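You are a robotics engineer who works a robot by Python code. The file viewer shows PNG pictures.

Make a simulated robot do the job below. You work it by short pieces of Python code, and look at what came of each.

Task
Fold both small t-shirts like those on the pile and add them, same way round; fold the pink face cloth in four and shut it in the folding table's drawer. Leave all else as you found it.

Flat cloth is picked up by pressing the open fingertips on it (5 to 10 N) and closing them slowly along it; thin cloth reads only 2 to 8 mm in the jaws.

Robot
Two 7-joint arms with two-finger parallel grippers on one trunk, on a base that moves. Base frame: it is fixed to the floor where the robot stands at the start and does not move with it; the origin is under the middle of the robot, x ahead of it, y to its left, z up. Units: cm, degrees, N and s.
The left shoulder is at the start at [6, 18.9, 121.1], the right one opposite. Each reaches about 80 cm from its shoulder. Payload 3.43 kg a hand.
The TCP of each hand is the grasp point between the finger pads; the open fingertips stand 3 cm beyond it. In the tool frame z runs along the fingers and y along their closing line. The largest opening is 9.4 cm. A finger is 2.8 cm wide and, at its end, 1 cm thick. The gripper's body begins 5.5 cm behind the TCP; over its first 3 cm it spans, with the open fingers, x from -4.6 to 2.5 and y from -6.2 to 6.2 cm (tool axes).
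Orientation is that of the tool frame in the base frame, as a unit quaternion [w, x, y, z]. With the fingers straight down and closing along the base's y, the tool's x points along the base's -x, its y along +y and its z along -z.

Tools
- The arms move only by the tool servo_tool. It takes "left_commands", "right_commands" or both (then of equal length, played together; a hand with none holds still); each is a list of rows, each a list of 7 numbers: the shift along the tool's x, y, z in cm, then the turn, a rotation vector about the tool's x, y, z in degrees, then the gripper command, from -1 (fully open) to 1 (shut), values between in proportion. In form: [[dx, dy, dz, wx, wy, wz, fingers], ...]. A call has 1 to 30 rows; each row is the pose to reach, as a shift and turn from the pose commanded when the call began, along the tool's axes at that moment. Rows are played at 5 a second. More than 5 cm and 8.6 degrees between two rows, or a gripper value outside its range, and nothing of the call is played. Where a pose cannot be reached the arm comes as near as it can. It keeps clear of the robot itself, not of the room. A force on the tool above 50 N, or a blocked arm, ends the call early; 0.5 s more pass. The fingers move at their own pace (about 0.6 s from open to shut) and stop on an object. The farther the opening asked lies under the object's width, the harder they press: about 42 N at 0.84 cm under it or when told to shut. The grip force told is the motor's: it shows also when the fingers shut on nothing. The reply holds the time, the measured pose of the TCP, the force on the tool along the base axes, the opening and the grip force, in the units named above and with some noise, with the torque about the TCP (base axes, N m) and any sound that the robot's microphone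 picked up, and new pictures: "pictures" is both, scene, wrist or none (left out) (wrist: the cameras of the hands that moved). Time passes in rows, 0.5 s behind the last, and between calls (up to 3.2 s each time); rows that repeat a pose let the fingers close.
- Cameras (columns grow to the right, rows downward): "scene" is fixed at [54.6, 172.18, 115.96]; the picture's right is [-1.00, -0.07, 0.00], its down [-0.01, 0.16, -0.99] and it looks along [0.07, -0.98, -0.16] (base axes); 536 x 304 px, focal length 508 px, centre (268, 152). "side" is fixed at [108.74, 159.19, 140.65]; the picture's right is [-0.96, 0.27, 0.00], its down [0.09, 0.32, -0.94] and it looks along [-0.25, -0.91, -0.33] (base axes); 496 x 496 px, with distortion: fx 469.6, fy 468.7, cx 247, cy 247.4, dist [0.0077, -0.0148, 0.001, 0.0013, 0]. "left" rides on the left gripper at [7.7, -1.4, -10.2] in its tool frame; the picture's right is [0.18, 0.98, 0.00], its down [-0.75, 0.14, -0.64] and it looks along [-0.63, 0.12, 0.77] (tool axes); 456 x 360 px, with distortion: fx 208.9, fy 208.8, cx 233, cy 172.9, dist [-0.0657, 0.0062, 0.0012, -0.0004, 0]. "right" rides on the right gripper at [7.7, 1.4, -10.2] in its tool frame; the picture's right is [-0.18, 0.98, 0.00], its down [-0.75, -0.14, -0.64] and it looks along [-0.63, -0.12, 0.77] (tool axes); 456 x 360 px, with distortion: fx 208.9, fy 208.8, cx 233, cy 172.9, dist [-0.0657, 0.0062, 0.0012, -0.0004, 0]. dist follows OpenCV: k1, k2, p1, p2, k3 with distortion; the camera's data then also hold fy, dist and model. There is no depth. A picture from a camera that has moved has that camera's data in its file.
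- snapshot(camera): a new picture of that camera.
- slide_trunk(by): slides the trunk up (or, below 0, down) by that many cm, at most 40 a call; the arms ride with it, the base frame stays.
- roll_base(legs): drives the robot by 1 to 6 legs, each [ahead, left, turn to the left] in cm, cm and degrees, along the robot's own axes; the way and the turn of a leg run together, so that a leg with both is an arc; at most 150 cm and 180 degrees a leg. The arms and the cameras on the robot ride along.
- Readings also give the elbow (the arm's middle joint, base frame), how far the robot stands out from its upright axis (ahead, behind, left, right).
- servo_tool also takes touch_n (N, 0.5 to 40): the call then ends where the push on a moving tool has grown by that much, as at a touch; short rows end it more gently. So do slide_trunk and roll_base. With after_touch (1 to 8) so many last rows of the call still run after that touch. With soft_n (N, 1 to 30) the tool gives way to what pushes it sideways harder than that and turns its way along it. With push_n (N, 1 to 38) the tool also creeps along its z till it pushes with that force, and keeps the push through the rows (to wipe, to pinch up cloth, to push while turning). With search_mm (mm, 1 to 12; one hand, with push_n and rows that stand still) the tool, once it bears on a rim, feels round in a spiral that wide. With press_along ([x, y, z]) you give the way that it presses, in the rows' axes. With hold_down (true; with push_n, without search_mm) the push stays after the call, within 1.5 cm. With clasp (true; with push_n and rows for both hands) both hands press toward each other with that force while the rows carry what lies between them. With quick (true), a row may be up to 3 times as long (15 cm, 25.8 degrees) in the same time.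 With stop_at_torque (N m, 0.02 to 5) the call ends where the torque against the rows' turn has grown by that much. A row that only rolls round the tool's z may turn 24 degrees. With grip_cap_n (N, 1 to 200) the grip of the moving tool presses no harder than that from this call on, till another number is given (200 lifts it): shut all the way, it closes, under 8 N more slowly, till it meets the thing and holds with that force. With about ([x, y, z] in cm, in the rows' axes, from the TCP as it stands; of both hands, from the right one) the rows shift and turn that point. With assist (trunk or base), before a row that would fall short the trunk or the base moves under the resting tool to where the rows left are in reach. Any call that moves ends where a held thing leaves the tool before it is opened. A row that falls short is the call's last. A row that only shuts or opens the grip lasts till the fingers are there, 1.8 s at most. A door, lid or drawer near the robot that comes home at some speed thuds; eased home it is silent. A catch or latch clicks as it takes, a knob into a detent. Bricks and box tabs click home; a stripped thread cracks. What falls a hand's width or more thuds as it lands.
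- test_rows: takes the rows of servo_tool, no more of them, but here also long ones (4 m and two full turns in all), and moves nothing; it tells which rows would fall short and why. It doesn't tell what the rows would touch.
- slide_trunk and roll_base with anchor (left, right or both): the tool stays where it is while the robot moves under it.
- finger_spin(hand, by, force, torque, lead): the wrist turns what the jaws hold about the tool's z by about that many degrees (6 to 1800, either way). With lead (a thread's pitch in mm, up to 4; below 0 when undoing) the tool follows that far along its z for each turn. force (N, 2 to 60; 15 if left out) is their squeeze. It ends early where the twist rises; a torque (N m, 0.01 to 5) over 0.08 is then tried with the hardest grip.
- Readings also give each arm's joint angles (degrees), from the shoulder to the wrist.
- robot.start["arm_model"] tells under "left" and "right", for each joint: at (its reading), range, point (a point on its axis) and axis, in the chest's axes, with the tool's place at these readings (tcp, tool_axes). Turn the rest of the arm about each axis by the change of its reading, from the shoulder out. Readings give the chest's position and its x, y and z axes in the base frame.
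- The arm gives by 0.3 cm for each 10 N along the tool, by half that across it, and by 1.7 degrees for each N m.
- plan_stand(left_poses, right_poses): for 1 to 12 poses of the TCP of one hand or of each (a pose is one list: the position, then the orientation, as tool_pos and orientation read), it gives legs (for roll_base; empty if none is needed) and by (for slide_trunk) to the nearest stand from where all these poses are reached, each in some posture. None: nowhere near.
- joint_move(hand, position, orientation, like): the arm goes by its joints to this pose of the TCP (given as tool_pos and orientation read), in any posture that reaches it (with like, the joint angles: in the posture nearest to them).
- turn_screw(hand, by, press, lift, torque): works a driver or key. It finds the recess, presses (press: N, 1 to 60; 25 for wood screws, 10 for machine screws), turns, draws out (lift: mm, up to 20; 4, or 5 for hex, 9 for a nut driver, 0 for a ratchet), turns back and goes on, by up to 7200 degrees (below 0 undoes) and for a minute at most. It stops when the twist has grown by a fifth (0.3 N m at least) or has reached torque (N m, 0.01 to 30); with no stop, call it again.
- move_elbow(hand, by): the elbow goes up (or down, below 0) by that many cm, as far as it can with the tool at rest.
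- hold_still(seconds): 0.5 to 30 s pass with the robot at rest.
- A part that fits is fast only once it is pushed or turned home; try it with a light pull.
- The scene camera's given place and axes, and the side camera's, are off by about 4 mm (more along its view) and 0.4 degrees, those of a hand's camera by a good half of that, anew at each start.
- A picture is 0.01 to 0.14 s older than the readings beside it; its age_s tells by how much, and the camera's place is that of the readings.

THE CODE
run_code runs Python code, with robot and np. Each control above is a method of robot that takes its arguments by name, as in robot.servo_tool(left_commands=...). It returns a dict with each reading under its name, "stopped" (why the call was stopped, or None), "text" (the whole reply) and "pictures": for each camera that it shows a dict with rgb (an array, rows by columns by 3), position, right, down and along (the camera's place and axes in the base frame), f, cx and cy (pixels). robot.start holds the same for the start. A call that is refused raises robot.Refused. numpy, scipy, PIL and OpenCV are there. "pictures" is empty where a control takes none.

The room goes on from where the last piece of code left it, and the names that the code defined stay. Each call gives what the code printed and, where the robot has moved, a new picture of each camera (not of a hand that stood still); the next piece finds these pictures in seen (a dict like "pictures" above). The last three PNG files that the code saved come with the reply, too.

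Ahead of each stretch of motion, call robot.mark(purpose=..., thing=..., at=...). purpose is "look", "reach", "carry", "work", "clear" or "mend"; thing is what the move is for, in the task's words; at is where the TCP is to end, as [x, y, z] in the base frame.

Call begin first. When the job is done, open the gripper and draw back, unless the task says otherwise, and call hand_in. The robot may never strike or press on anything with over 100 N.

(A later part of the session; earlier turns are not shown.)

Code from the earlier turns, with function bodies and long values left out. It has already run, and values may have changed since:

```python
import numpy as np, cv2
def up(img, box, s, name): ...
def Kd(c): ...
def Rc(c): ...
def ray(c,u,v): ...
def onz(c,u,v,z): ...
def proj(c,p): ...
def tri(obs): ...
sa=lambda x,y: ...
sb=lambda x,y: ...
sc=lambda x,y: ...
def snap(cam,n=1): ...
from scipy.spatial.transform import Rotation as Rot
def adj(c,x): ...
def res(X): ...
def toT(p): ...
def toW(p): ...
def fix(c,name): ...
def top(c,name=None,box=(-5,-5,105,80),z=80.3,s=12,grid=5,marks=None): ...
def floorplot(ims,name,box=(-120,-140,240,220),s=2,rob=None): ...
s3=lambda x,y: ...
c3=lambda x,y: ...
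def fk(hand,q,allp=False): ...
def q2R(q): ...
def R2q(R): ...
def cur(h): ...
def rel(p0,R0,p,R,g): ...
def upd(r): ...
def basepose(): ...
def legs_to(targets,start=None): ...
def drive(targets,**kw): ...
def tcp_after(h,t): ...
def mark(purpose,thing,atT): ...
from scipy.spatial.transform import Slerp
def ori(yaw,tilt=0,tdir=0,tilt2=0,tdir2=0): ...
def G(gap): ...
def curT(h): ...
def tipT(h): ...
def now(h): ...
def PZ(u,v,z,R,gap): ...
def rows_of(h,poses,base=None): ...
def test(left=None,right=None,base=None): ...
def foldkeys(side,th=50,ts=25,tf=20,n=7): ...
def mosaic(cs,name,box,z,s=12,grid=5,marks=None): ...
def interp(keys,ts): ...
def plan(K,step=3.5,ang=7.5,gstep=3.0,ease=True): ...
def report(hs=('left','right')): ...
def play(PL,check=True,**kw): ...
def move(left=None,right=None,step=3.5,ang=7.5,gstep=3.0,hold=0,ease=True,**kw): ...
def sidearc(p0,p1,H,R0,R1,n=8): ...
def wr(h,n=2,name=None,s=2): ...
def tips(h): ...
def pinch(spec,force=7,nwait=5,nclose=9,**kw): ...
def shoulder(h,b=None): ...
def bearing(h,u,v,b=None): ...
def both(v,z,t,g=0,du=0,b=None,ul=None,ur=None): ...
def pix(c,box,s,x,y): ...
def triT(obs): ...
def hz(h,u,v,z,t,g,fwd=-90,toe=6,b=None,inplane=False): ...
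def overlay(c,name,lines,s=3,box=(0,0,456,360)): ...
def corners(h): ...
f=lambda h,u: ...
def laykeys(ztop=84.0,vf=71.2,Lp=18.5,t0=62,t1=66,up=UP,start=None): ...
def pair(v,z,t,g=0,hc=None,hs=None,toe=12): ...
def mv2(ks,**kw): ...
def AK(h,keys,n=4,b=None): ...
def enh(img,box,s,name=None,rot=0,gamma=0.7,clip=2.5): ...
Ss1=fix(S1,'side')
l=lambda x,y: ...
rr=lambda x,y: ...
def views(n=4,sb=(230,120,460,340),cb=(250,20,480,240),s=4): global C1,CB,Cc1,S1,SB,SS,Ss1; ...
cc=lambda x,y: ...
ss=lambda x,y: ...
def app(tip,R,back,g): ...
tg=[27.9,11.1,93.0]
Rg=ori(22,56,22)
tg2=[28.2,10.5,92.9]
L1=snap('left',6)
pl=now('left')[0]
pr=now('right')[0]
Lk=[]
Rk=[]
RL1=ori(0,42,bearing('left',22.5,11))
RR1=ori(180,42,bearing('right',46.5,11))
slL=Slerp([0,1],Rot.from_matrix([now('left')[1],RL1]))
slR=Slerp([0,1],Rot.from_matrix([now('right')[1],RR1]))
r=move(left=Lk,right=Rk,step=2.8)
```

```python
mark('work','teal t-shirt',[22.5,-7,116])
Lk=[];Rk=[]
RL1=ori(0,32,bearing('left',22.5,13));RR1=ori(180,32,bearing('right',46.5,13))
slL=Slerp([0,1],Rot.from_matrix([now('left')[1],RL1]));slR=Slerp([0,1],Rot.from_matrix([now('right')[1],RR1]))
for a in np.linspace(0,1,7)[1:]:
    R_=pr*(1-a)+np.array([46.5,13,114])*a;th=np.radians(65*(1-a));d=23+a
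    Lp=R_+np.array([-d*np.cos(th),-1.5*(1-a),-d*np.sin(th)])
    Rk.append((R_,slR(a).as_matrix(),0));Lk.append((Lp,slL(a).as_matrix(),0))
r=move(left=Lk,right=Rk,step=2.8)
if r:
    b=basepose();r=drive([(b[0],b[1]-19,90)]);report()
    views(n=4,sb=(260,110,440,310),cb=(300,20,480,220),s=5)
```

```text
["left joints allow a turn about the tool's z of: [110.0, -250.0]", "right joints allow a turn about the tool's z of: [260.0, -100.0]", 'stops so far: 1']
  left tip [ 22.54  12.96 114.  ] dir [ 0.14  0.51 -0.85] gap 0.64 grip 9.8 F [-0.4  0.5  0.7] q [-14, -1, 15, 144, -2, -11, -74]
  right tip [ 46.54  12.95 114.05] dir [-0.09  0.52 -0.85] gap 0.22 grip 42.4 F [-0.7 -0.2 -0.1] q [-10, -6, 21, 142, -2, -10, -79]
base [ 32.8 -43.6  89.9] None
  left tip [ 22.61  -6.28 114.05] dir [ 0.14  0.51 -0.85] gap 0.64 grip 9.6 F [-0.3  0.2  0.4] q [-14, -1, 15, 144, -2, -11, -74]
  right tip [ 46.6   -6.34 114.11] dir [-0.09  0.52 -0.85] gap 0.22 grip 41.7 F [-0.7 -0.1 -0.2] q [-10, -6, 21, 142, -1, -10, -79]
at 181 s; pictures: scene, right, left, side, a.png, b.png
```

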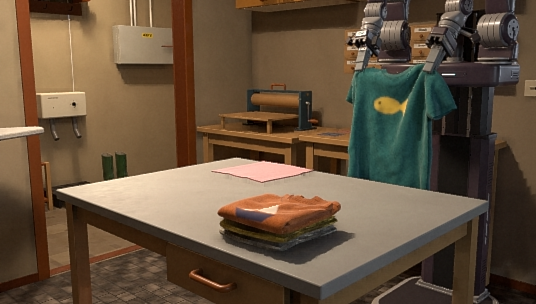

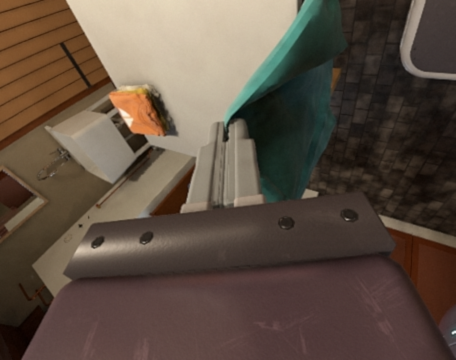

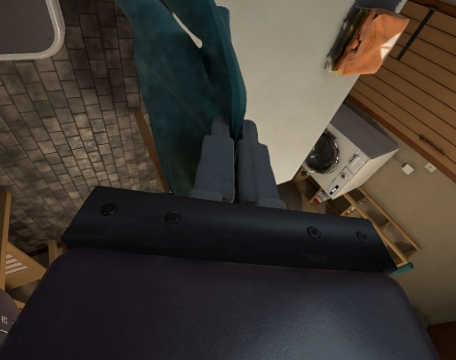

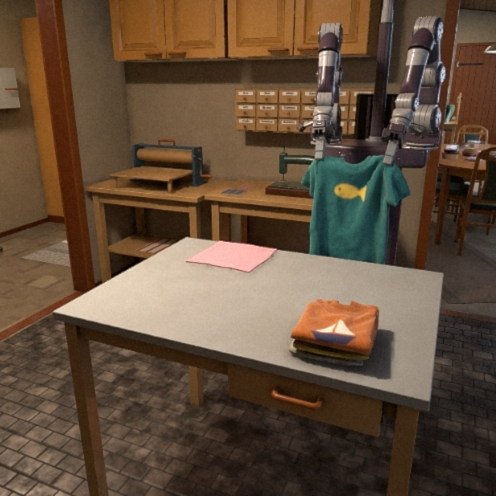

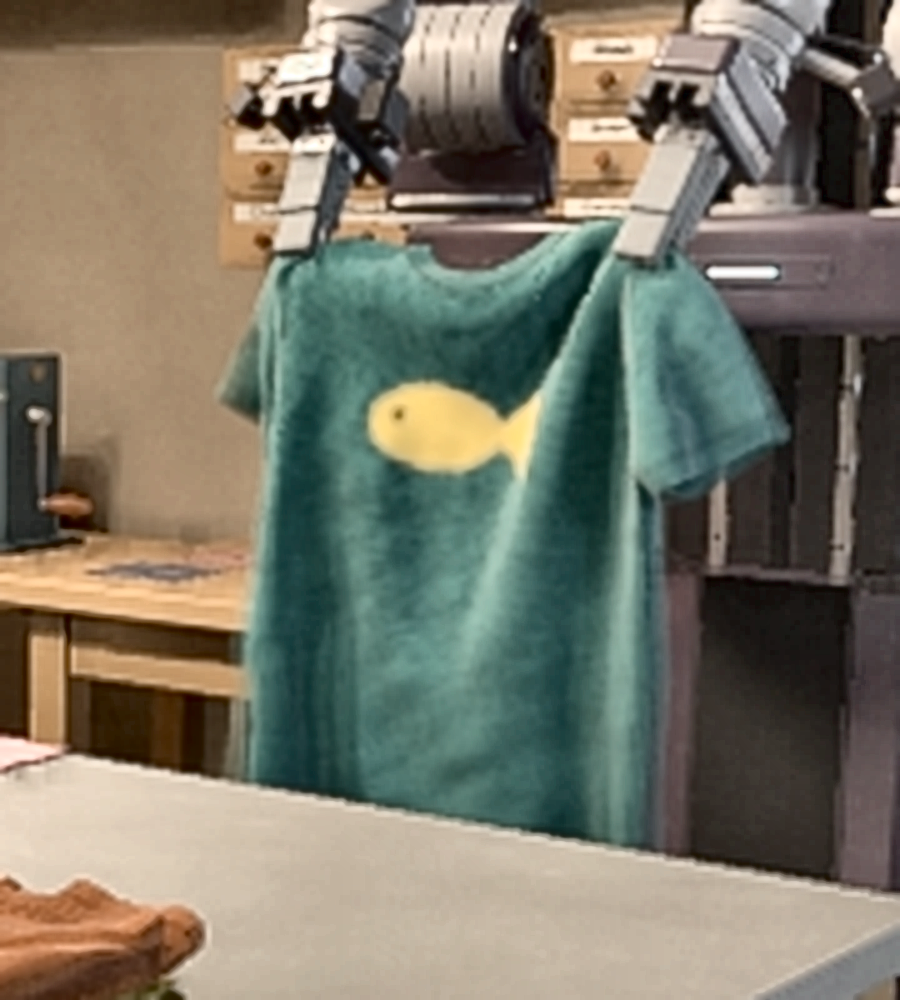

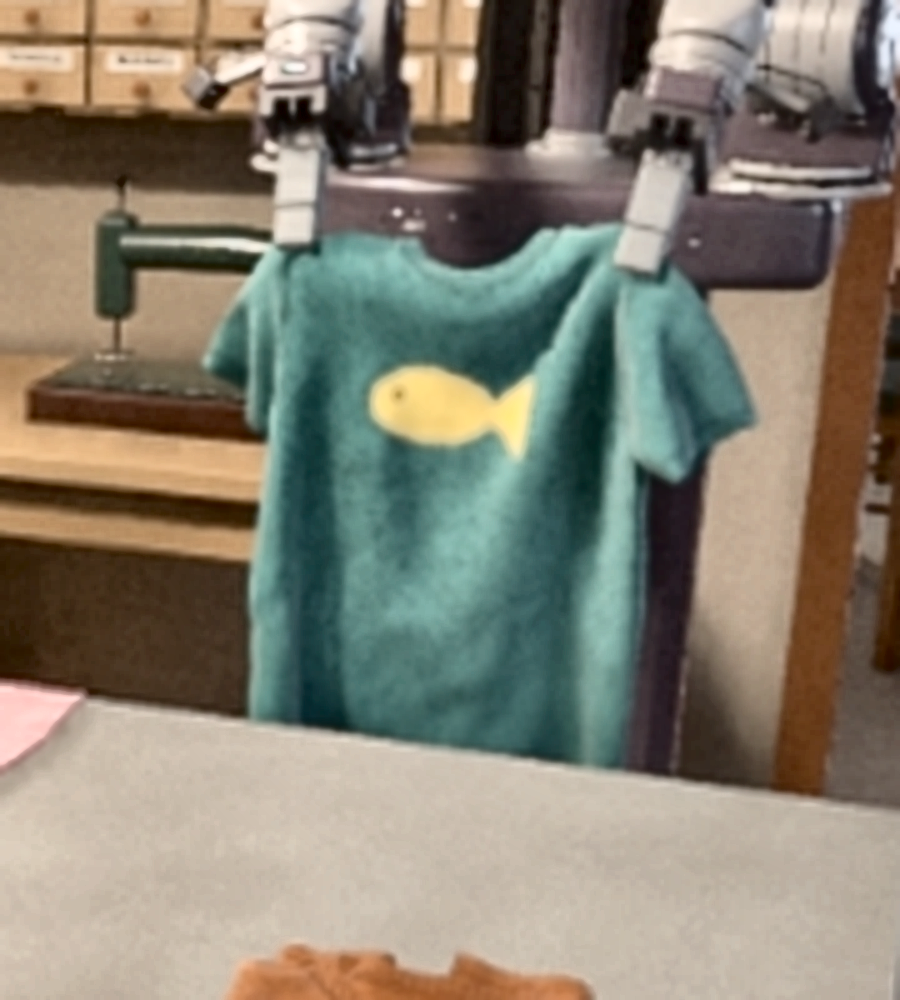

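```python
mark('work','teal t-shirt',[21.5,39.5,85])
UT=34.3
def sh(v,z,t,hs=12.9,g=0,b=None,out=0):
    return (PZ(UT-hs,v,z,ori(0,t,bearing('left',UT-hs,v,b),out,180),g),PZ(UT+hs,v,z,ori(180,t,bearing('right',UT+hs,v,b)),g))
ks=[sh(-5.5,111,26,12.5),sh(-4.5,106,16,12.8),sh(-3.5,101,6),sh(-3,97,0)]
r=mv2(ks,step=2.5)
if r: views(n=4,sb=(260,160,440,310),cb=(300,70,480,220),s=5)
```

```text
["left joints allow a turn about the tool's z of: [90.0, -250.0]", "right joints allow a turn about the tool's z of: [250.0, -90.0]", 'stops so far: 1']
  left tip [21.41 -2.9  96.89] dir [-0. -0. -1.] gap 0.64 grip 9.6 F [0.4 0.1 0. ] q [-12, 45, 7, 114, 0, 13, -78]
  right tip [47.18 -2.84 96.93] dir [ 0.  0. -1.] gap 0.22 grip 41.9 F [-0.4 -0.1  0.2] q [-8, 33, 29, 103, 0, 15, -82]
at 185 s; pictures: scene, right, left, side, a.png, b.png
```

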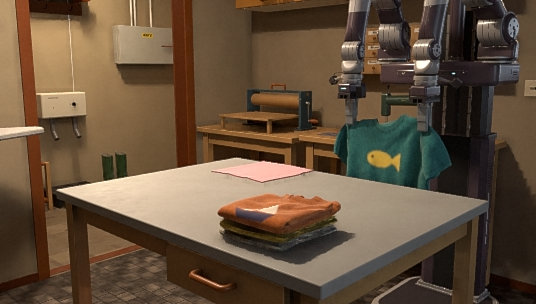

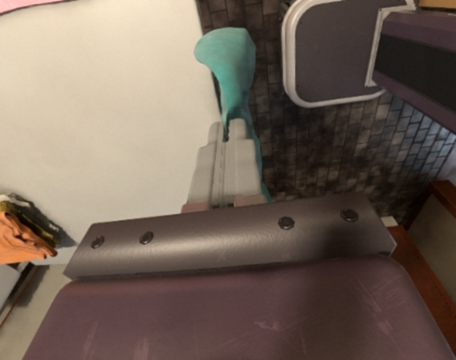

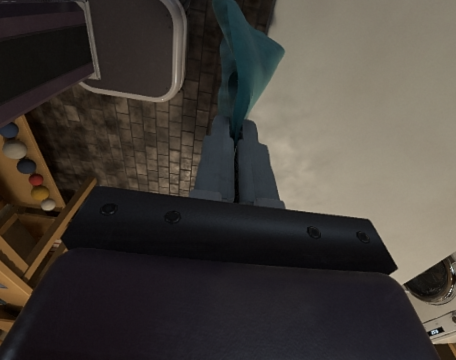

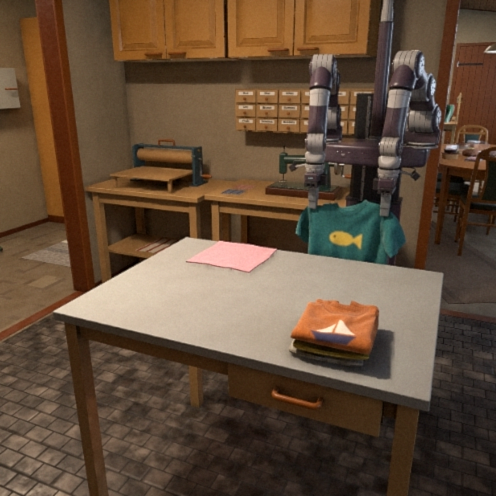

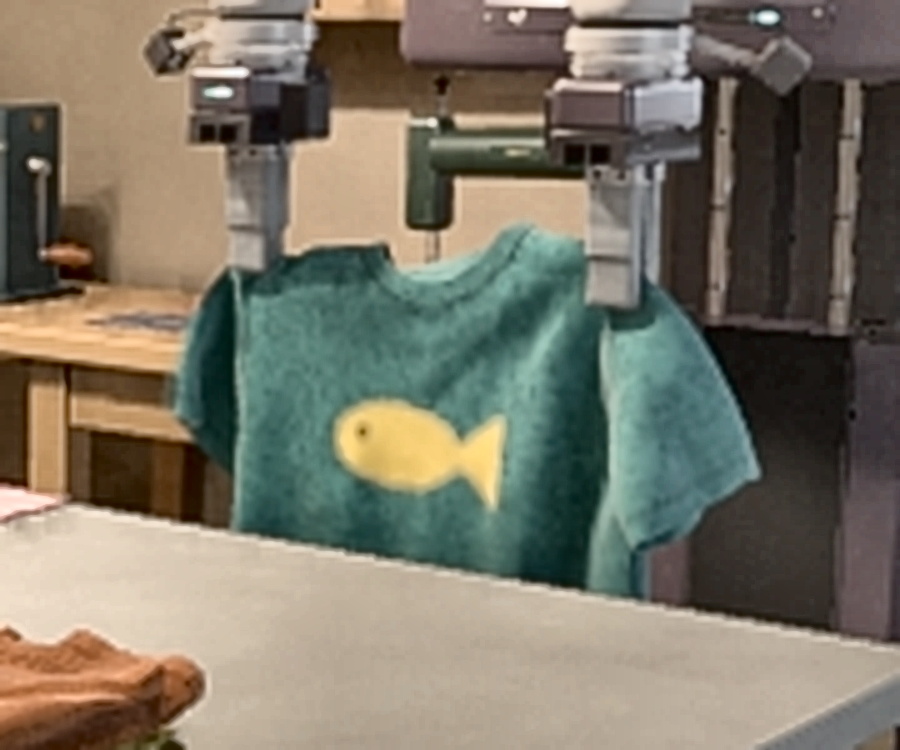

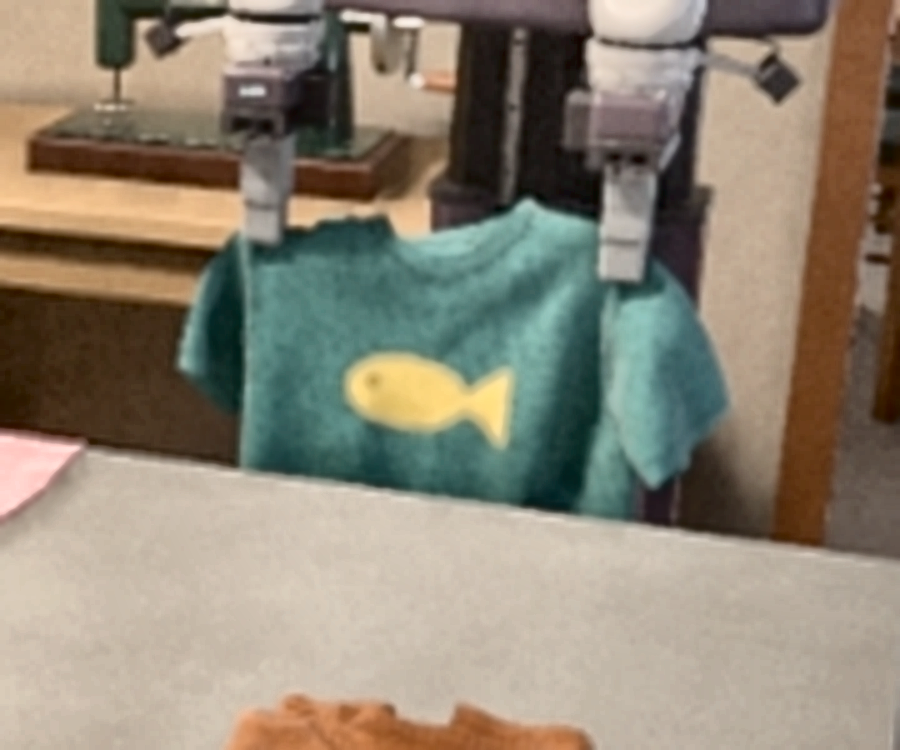

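```python
b=basepose();bb=(b[0],b[1]+28,90)
ks=[sh(32,91,0,b=bb),sh(39.5,82,0,b=bb),sh(44,82,8,b=bb)]
print(test(left=[k[0] for k in ks],right=[k[1] for k in ks],base=bb))
r=drive([bb]);report()
views(n=4,sb=(250,170,440,320),cb=(260,80,460,230),s=5)
L1=wr('left');R1=wr('right');mosaic([L1,R1],'c.png',(8,-8,62,40),80.5,s=13)
```

```text
every row is in reach
base [ 33.3 -15.9  90.1] None
  left tip [21.46 24.96 96.86] dir [-0. -0. -1.] gap 0.64 grip 9.6 F [0.3 0.1 0.1] q [-12, 45, 7, 114, 0, 13, -78]
  right tip [47.21 25.01 96.89] dir [ 0.   -0.01 -1.  ] gap 0.22 grip 41.6 F [-0.5 -0.2 -0.2] q [-8, 34, 28, 102, 0, 16, -82]
at 188 s; pictures: scene, right, left, side, a.png, b.png, c.png
```

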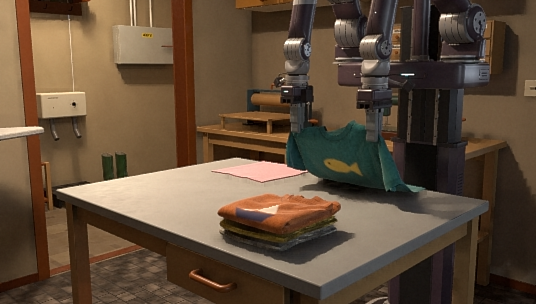

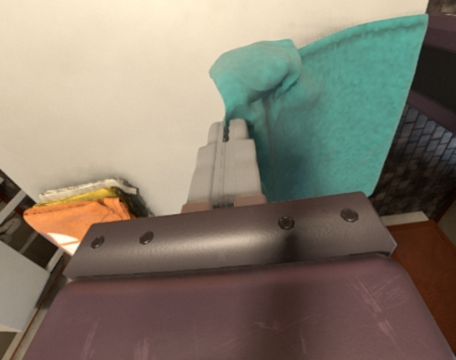

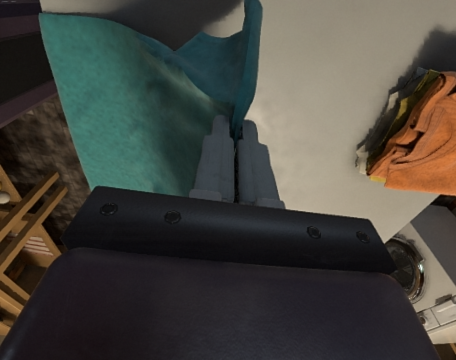

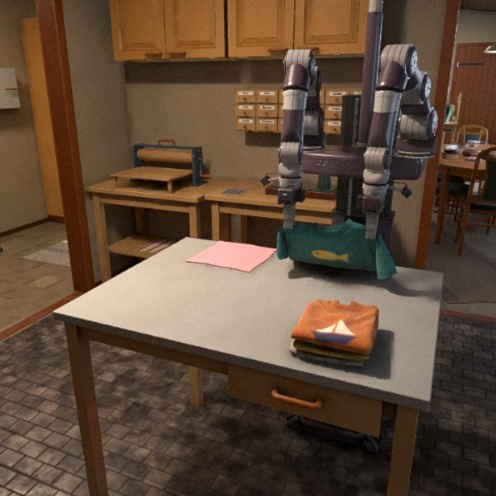

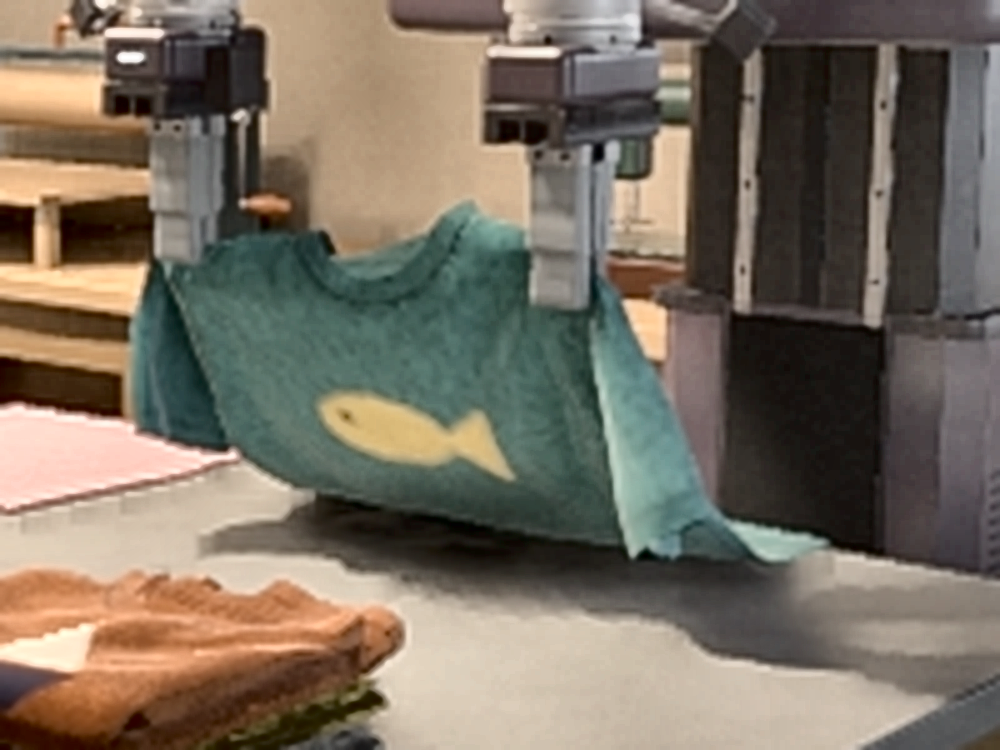

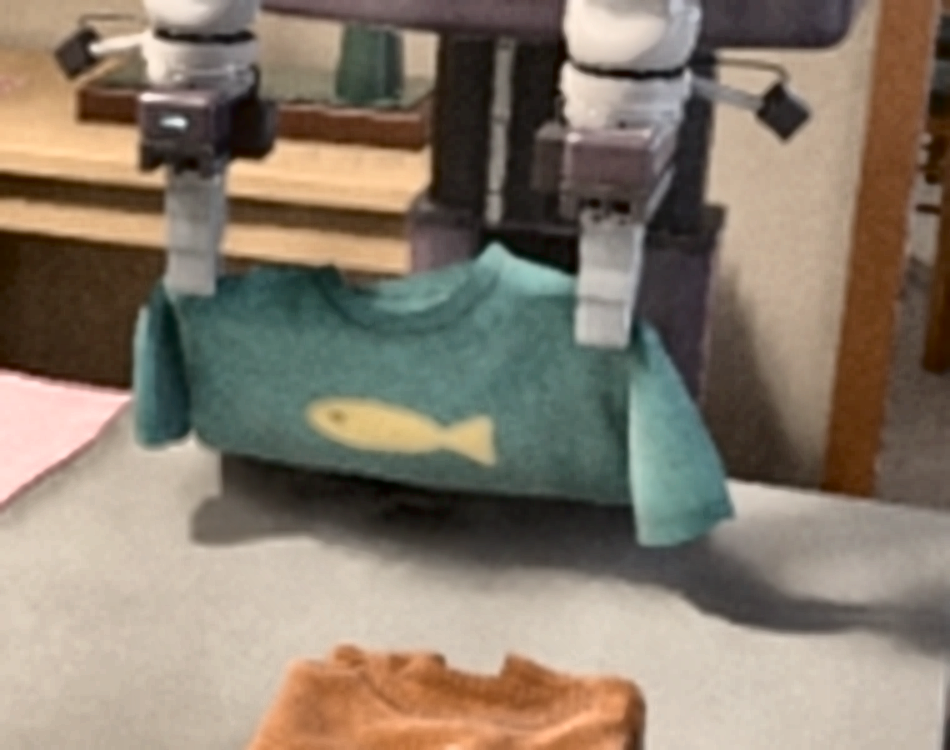

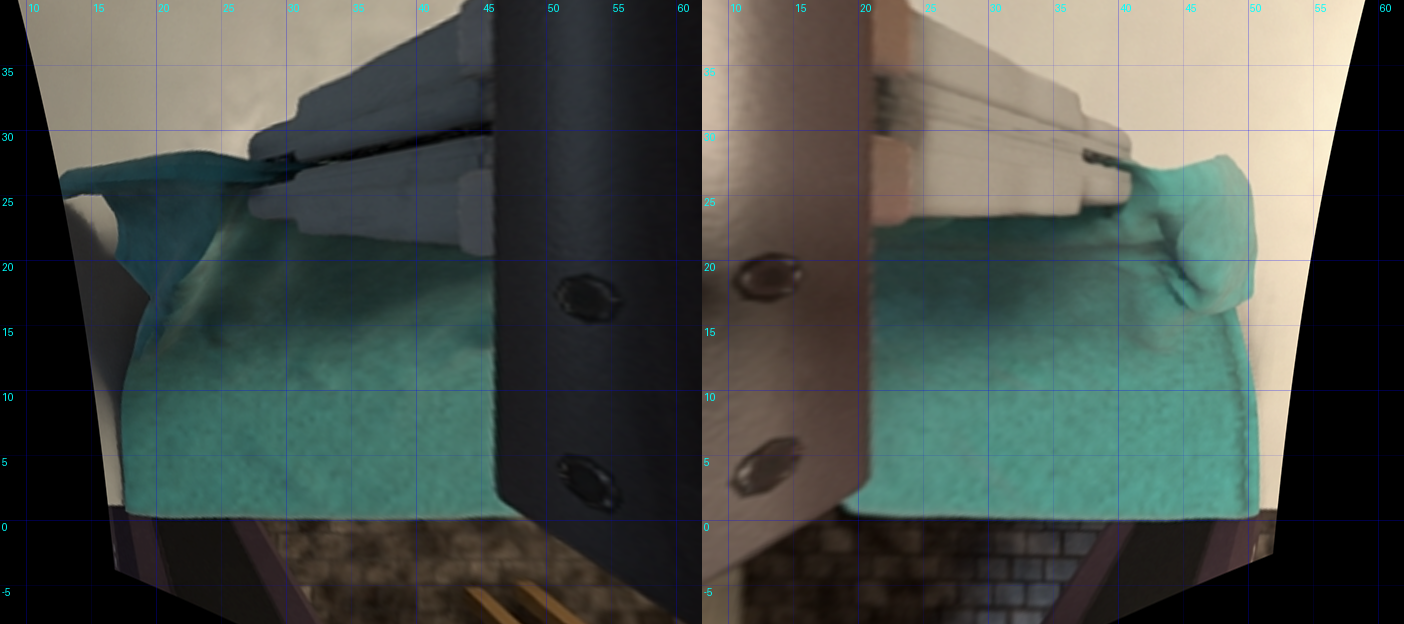

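```python
def sh2(v,z,t,dv=0,hs=12.9,g=0,du=0):
    return (PZ(UT-hs+du,v-dv,z,ori(0,t,bearing('left',UT-hs+du,v-dv)),g),PZ(UT+hs+du,v,z,ori(180,t,bearing('right',UT+hs+du,v)),g))
ks=[sh2(28,92,0,0.3),sh2(32.5,87,0,0.8),sh2(37,83.5,-2,1.2),sh2(40.5,82,-4,1.4)]
r=mv2(ks,step=2.5)
views(n=4,sb=(230,190,440,330),cb=(230,110,450,230),s=5)
L1=wr('left');R1=wr('right');mosaic([L1,R1],'c.png',(6,-5,62,50),80.5,s=13)
```

```text
["left joints allow a turn about the tool's z of: [90.0, -250.0]", "right joints allow a turn about the tool's z of: [250.0, -80.0]", 'stops so far: 1']
  left tip [21.41 39.   82.  ] dir [-0.01 -0.07 -1.  ] gap 0.64 grip 9.7 F [ 0.8 -0.   0.1] q [-8, 91, -4, 57, 0, 41, -82]
  right tip [47.24 40.51 82.02] dir [ 0.01 -0.06 -1.  ] gap 0.22 grip 41.9 F [-0.3 -0.4  0.2] q [-6, 88, 6, 43, 0, 45, -85]
at 191 s; pictures: scene, right, left, side, a.png, b.png, c.png
```

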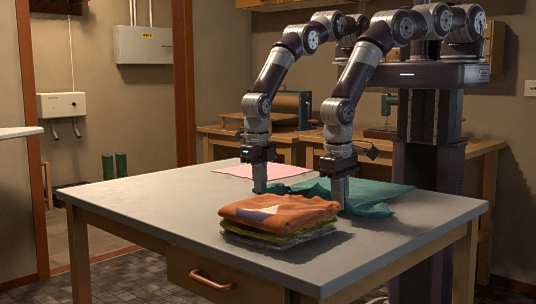

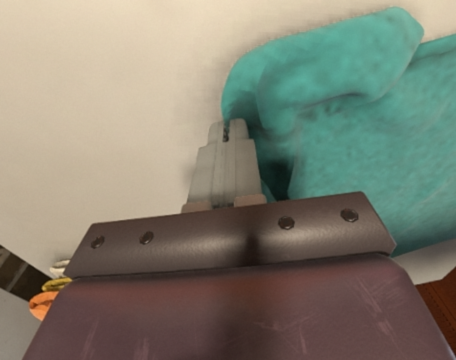

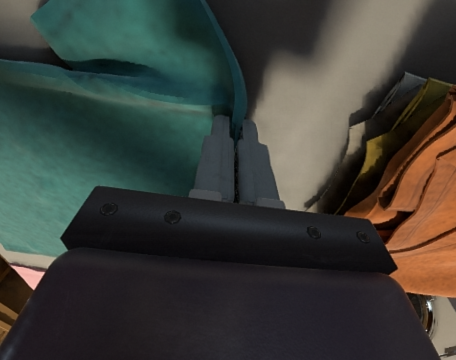

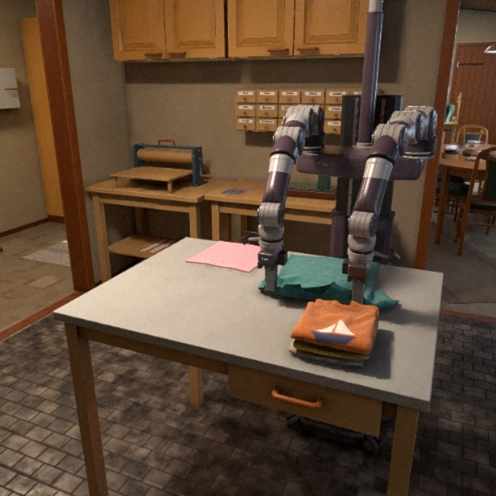

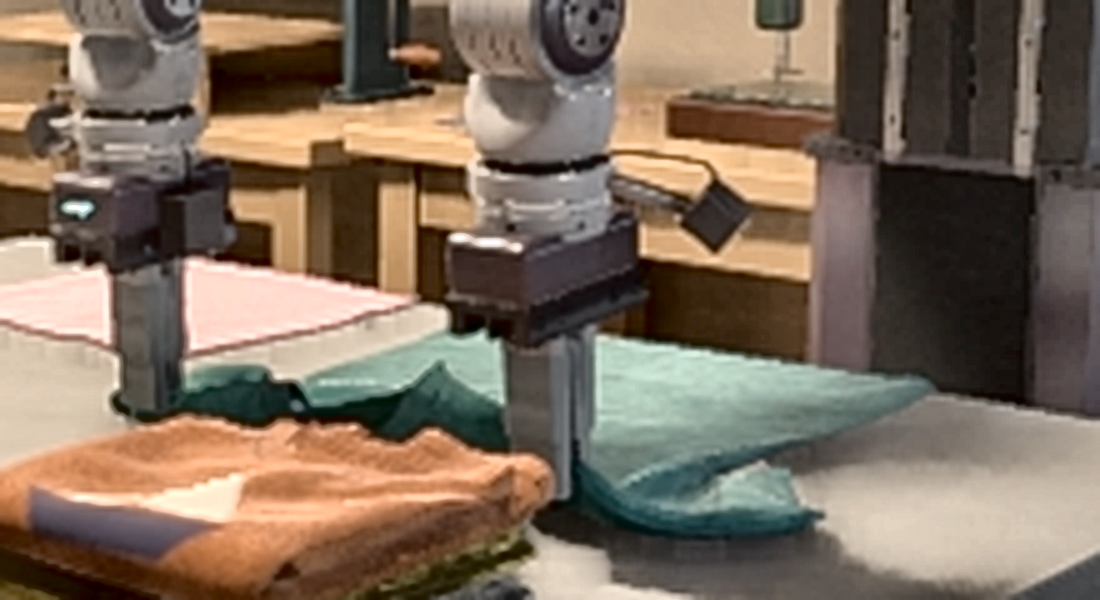

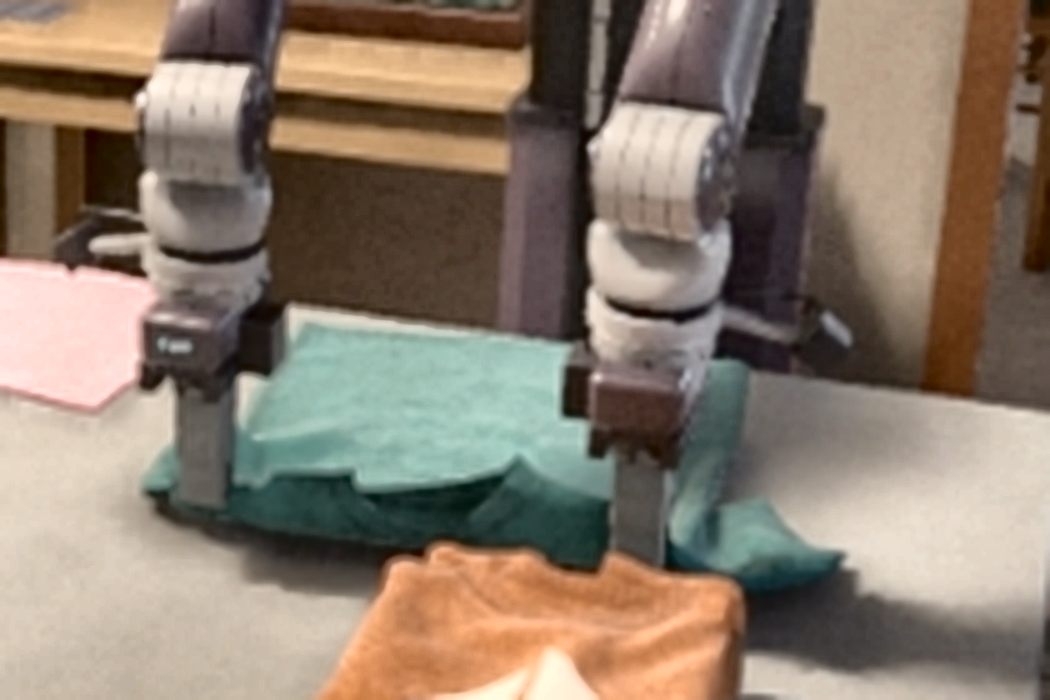

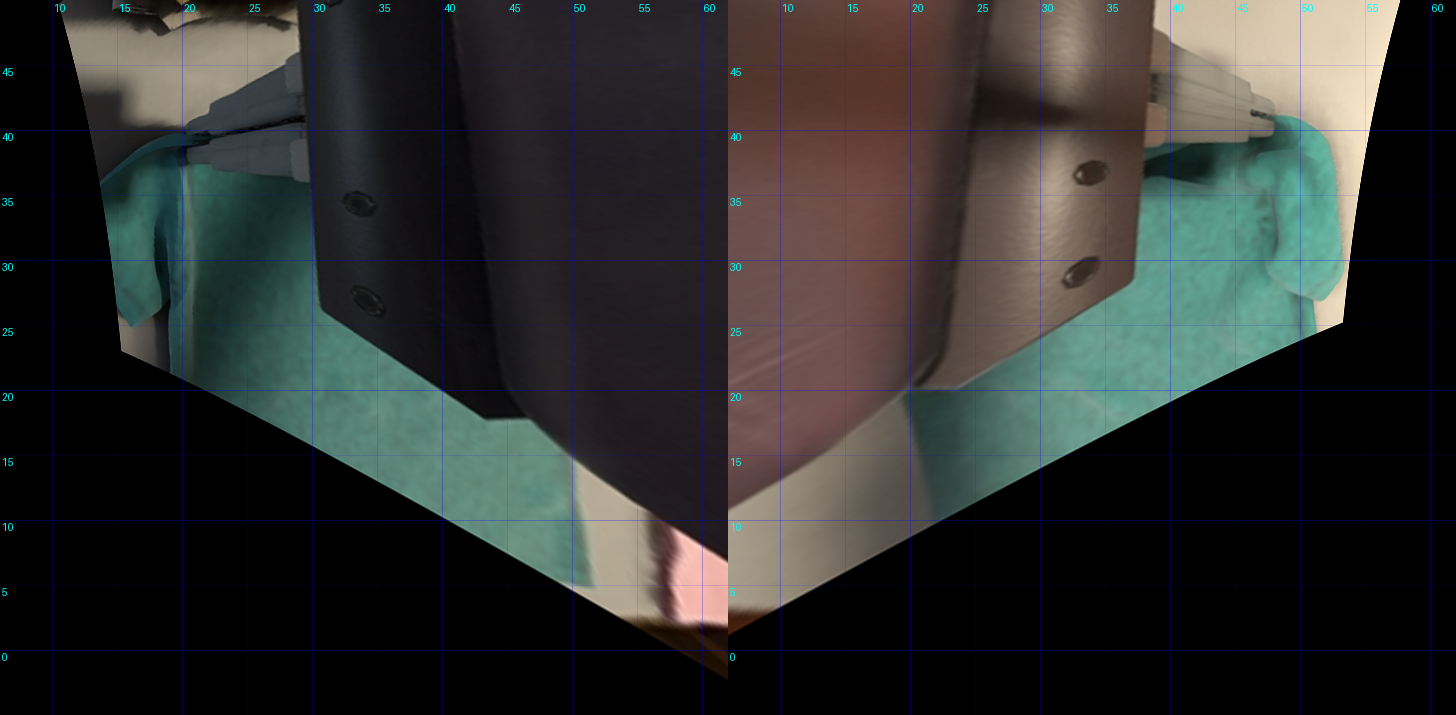

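```python
mark('clear','teal t-shirt',[22,36,98])
ks=[sh2(40.7,81.3,-4,0.9,hs=13.1),sh2(41.7,81.4,-4,0.9,hs=13.1,g=2.4),sh2(45,81.6,0,1.0,hs=13.1,g=2.6),sh2(44,88,0,1,hs=13.5,g=3.2)]
r=mv2(ks,step=2.0,gstep=1.2)
r=move(left=[PZ(19,34,97,ori(25),3.3)],right=[PZ(50,36,95,ori(155),3.3)])
views(n=4,sb=(230,220,440,330),cb=(230,130,450,230),s=6)
L1=wr('left');R1=wr('right');mosaic([Ss1,L1,R1],'c.png',(6,-5,62,50),80.5,s=11)
```

```text
NOT RUN: right hand would fall short: row 5 (row 5: joint 6 at its end (1 is at the shoulder); short by 1.0 cm and 1.0 degrees; another posture of the arm reaches the last pose; with assist the robot looks for a place from which the rows are in reach)
["left joints allow a turn about the tool's z of: [110.0, -230.0]", "right joints allow a turn about the tool's z of: [230.0, -110.0]", 'stops so far: 1']
  left tip [19.03 34.   97.08] dir [-0.  0. -1.] gap 3.3 grip 0.2 F [0.2 0.3 0.7] q [-6, 54, 3, 94, 0, 28, -58]
  right tip [49.99 35.97 95.09] dir [ 0. -0. -1.] gap 3.33 grip 0.0 F [-0.1 -0.1  0. ] q [-3, 51, 19, 77, 0, 32, -63]
at 193 s; pictures: scene, right, left, side, a.png, b.png, c.png
```

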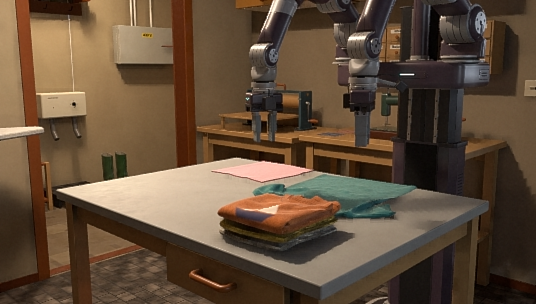

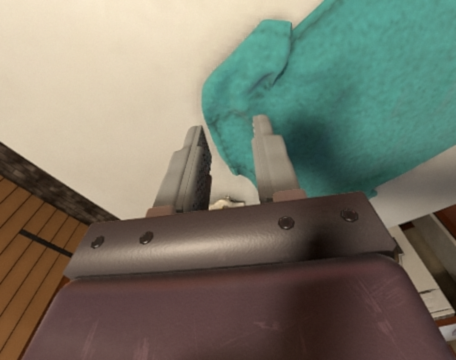

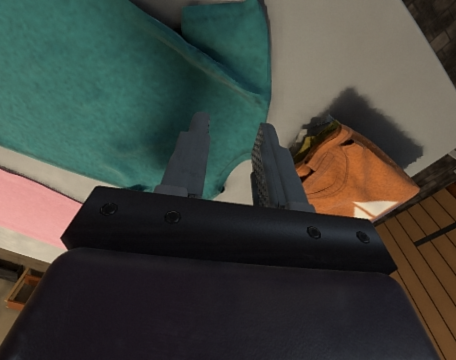

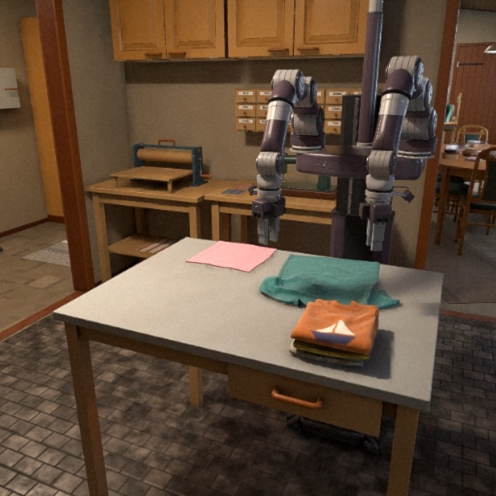

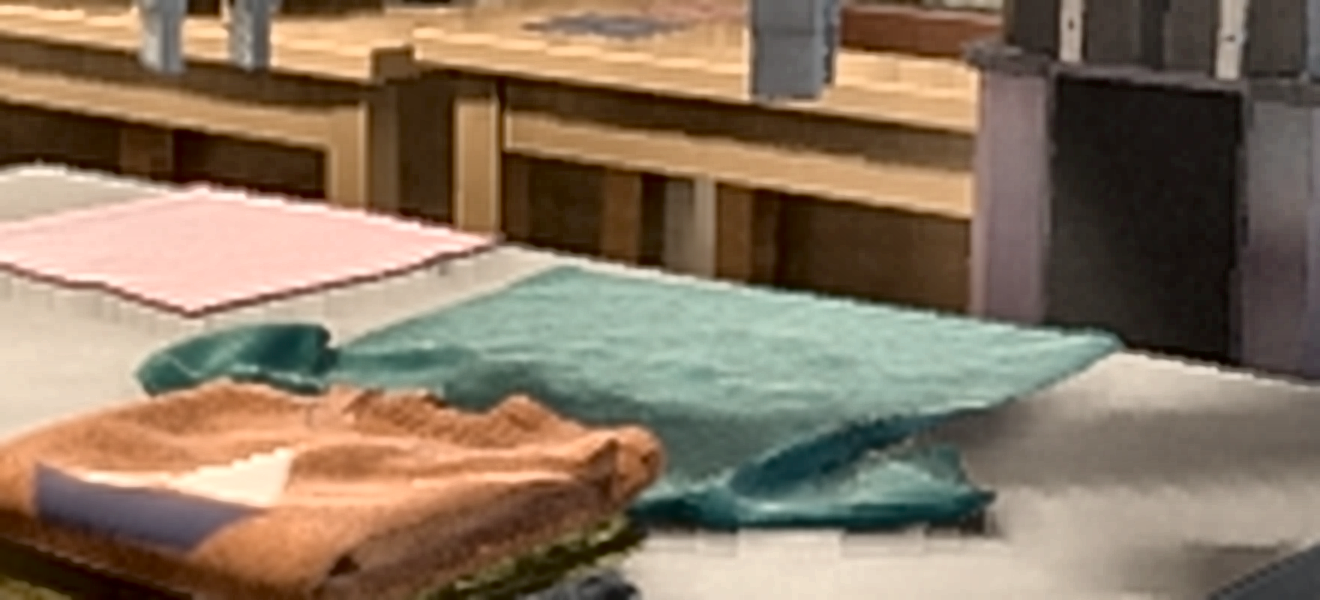

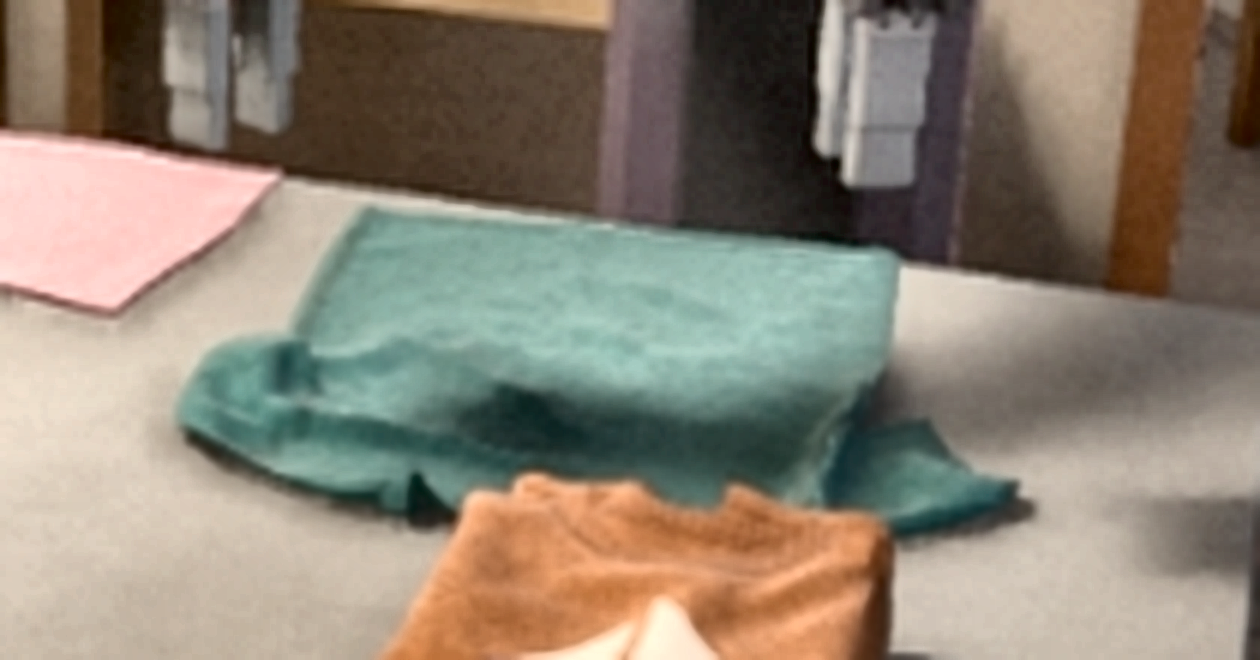

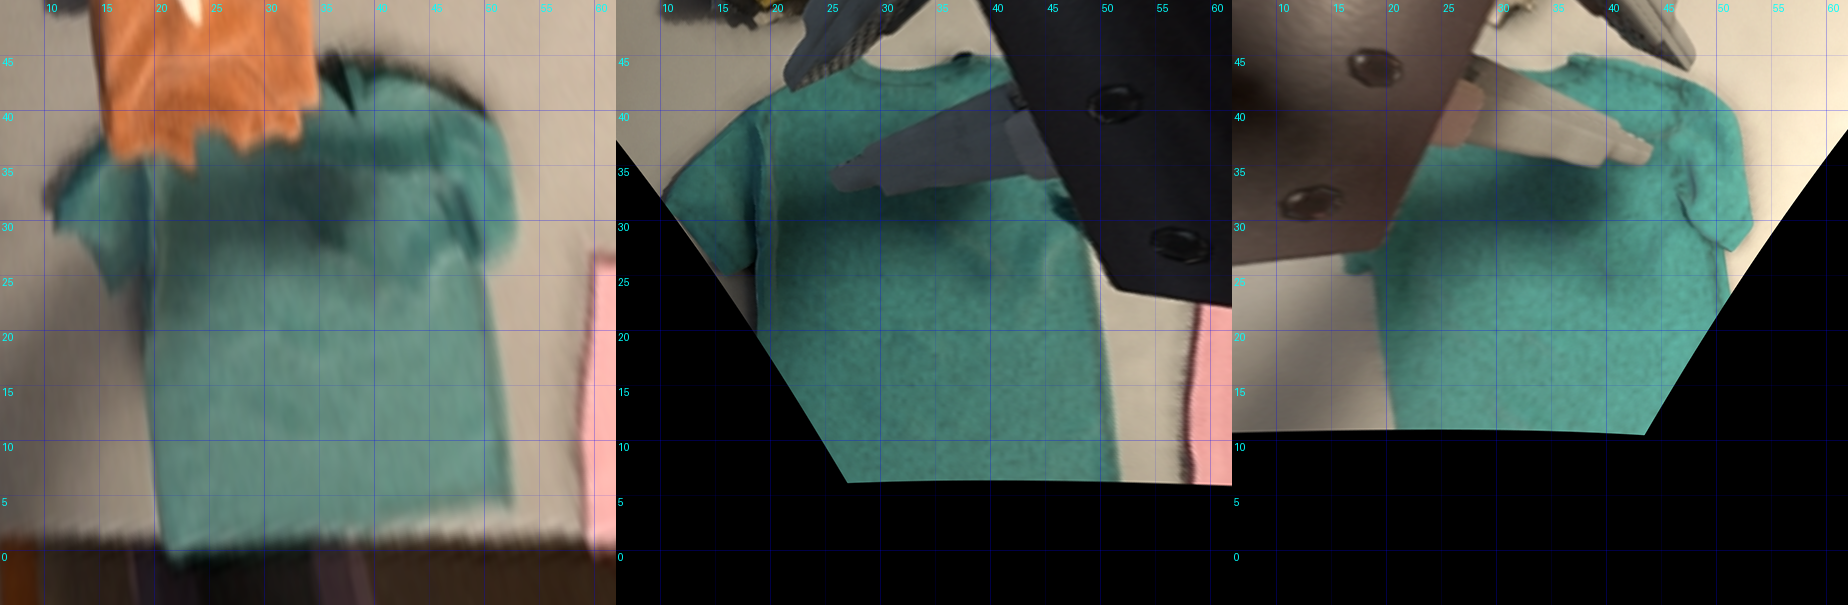

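```python
_play=play
def play(PL,check=True,**kw):
    r=_play(PL,check,**kw)
    if r is None: raise RuntimeError('path not run')
    if r['stopped'] and 'touch_n' not in kw: raise RuntimeError('stopped')
    return r
L1=snap('left',12);R1=snap('right',12)
enh(R1['rgb'],(180,0,340,190),6,'a.png',clip=3);enh(L1['rgb'],(120,0,300,170),6,'b.png',gamma=0.6,clip=3)
def topE(c,name,box,z,s=25,marks=None,g=0.7):
    c2={**c,'rgb':np.array(enh(c['rgb'],(0,0,c['rgb'].shape[1],c['rgb'].shape[0]),1,gamma=g,clip=3))};return c2
mosaic([topE(L1,0,0,0),topE(R1,0,0,0)],'c.png',(6,18,60,50),81,s=15)
```

```text
at 193 s; pictures: a.png, b.png, c.png
```

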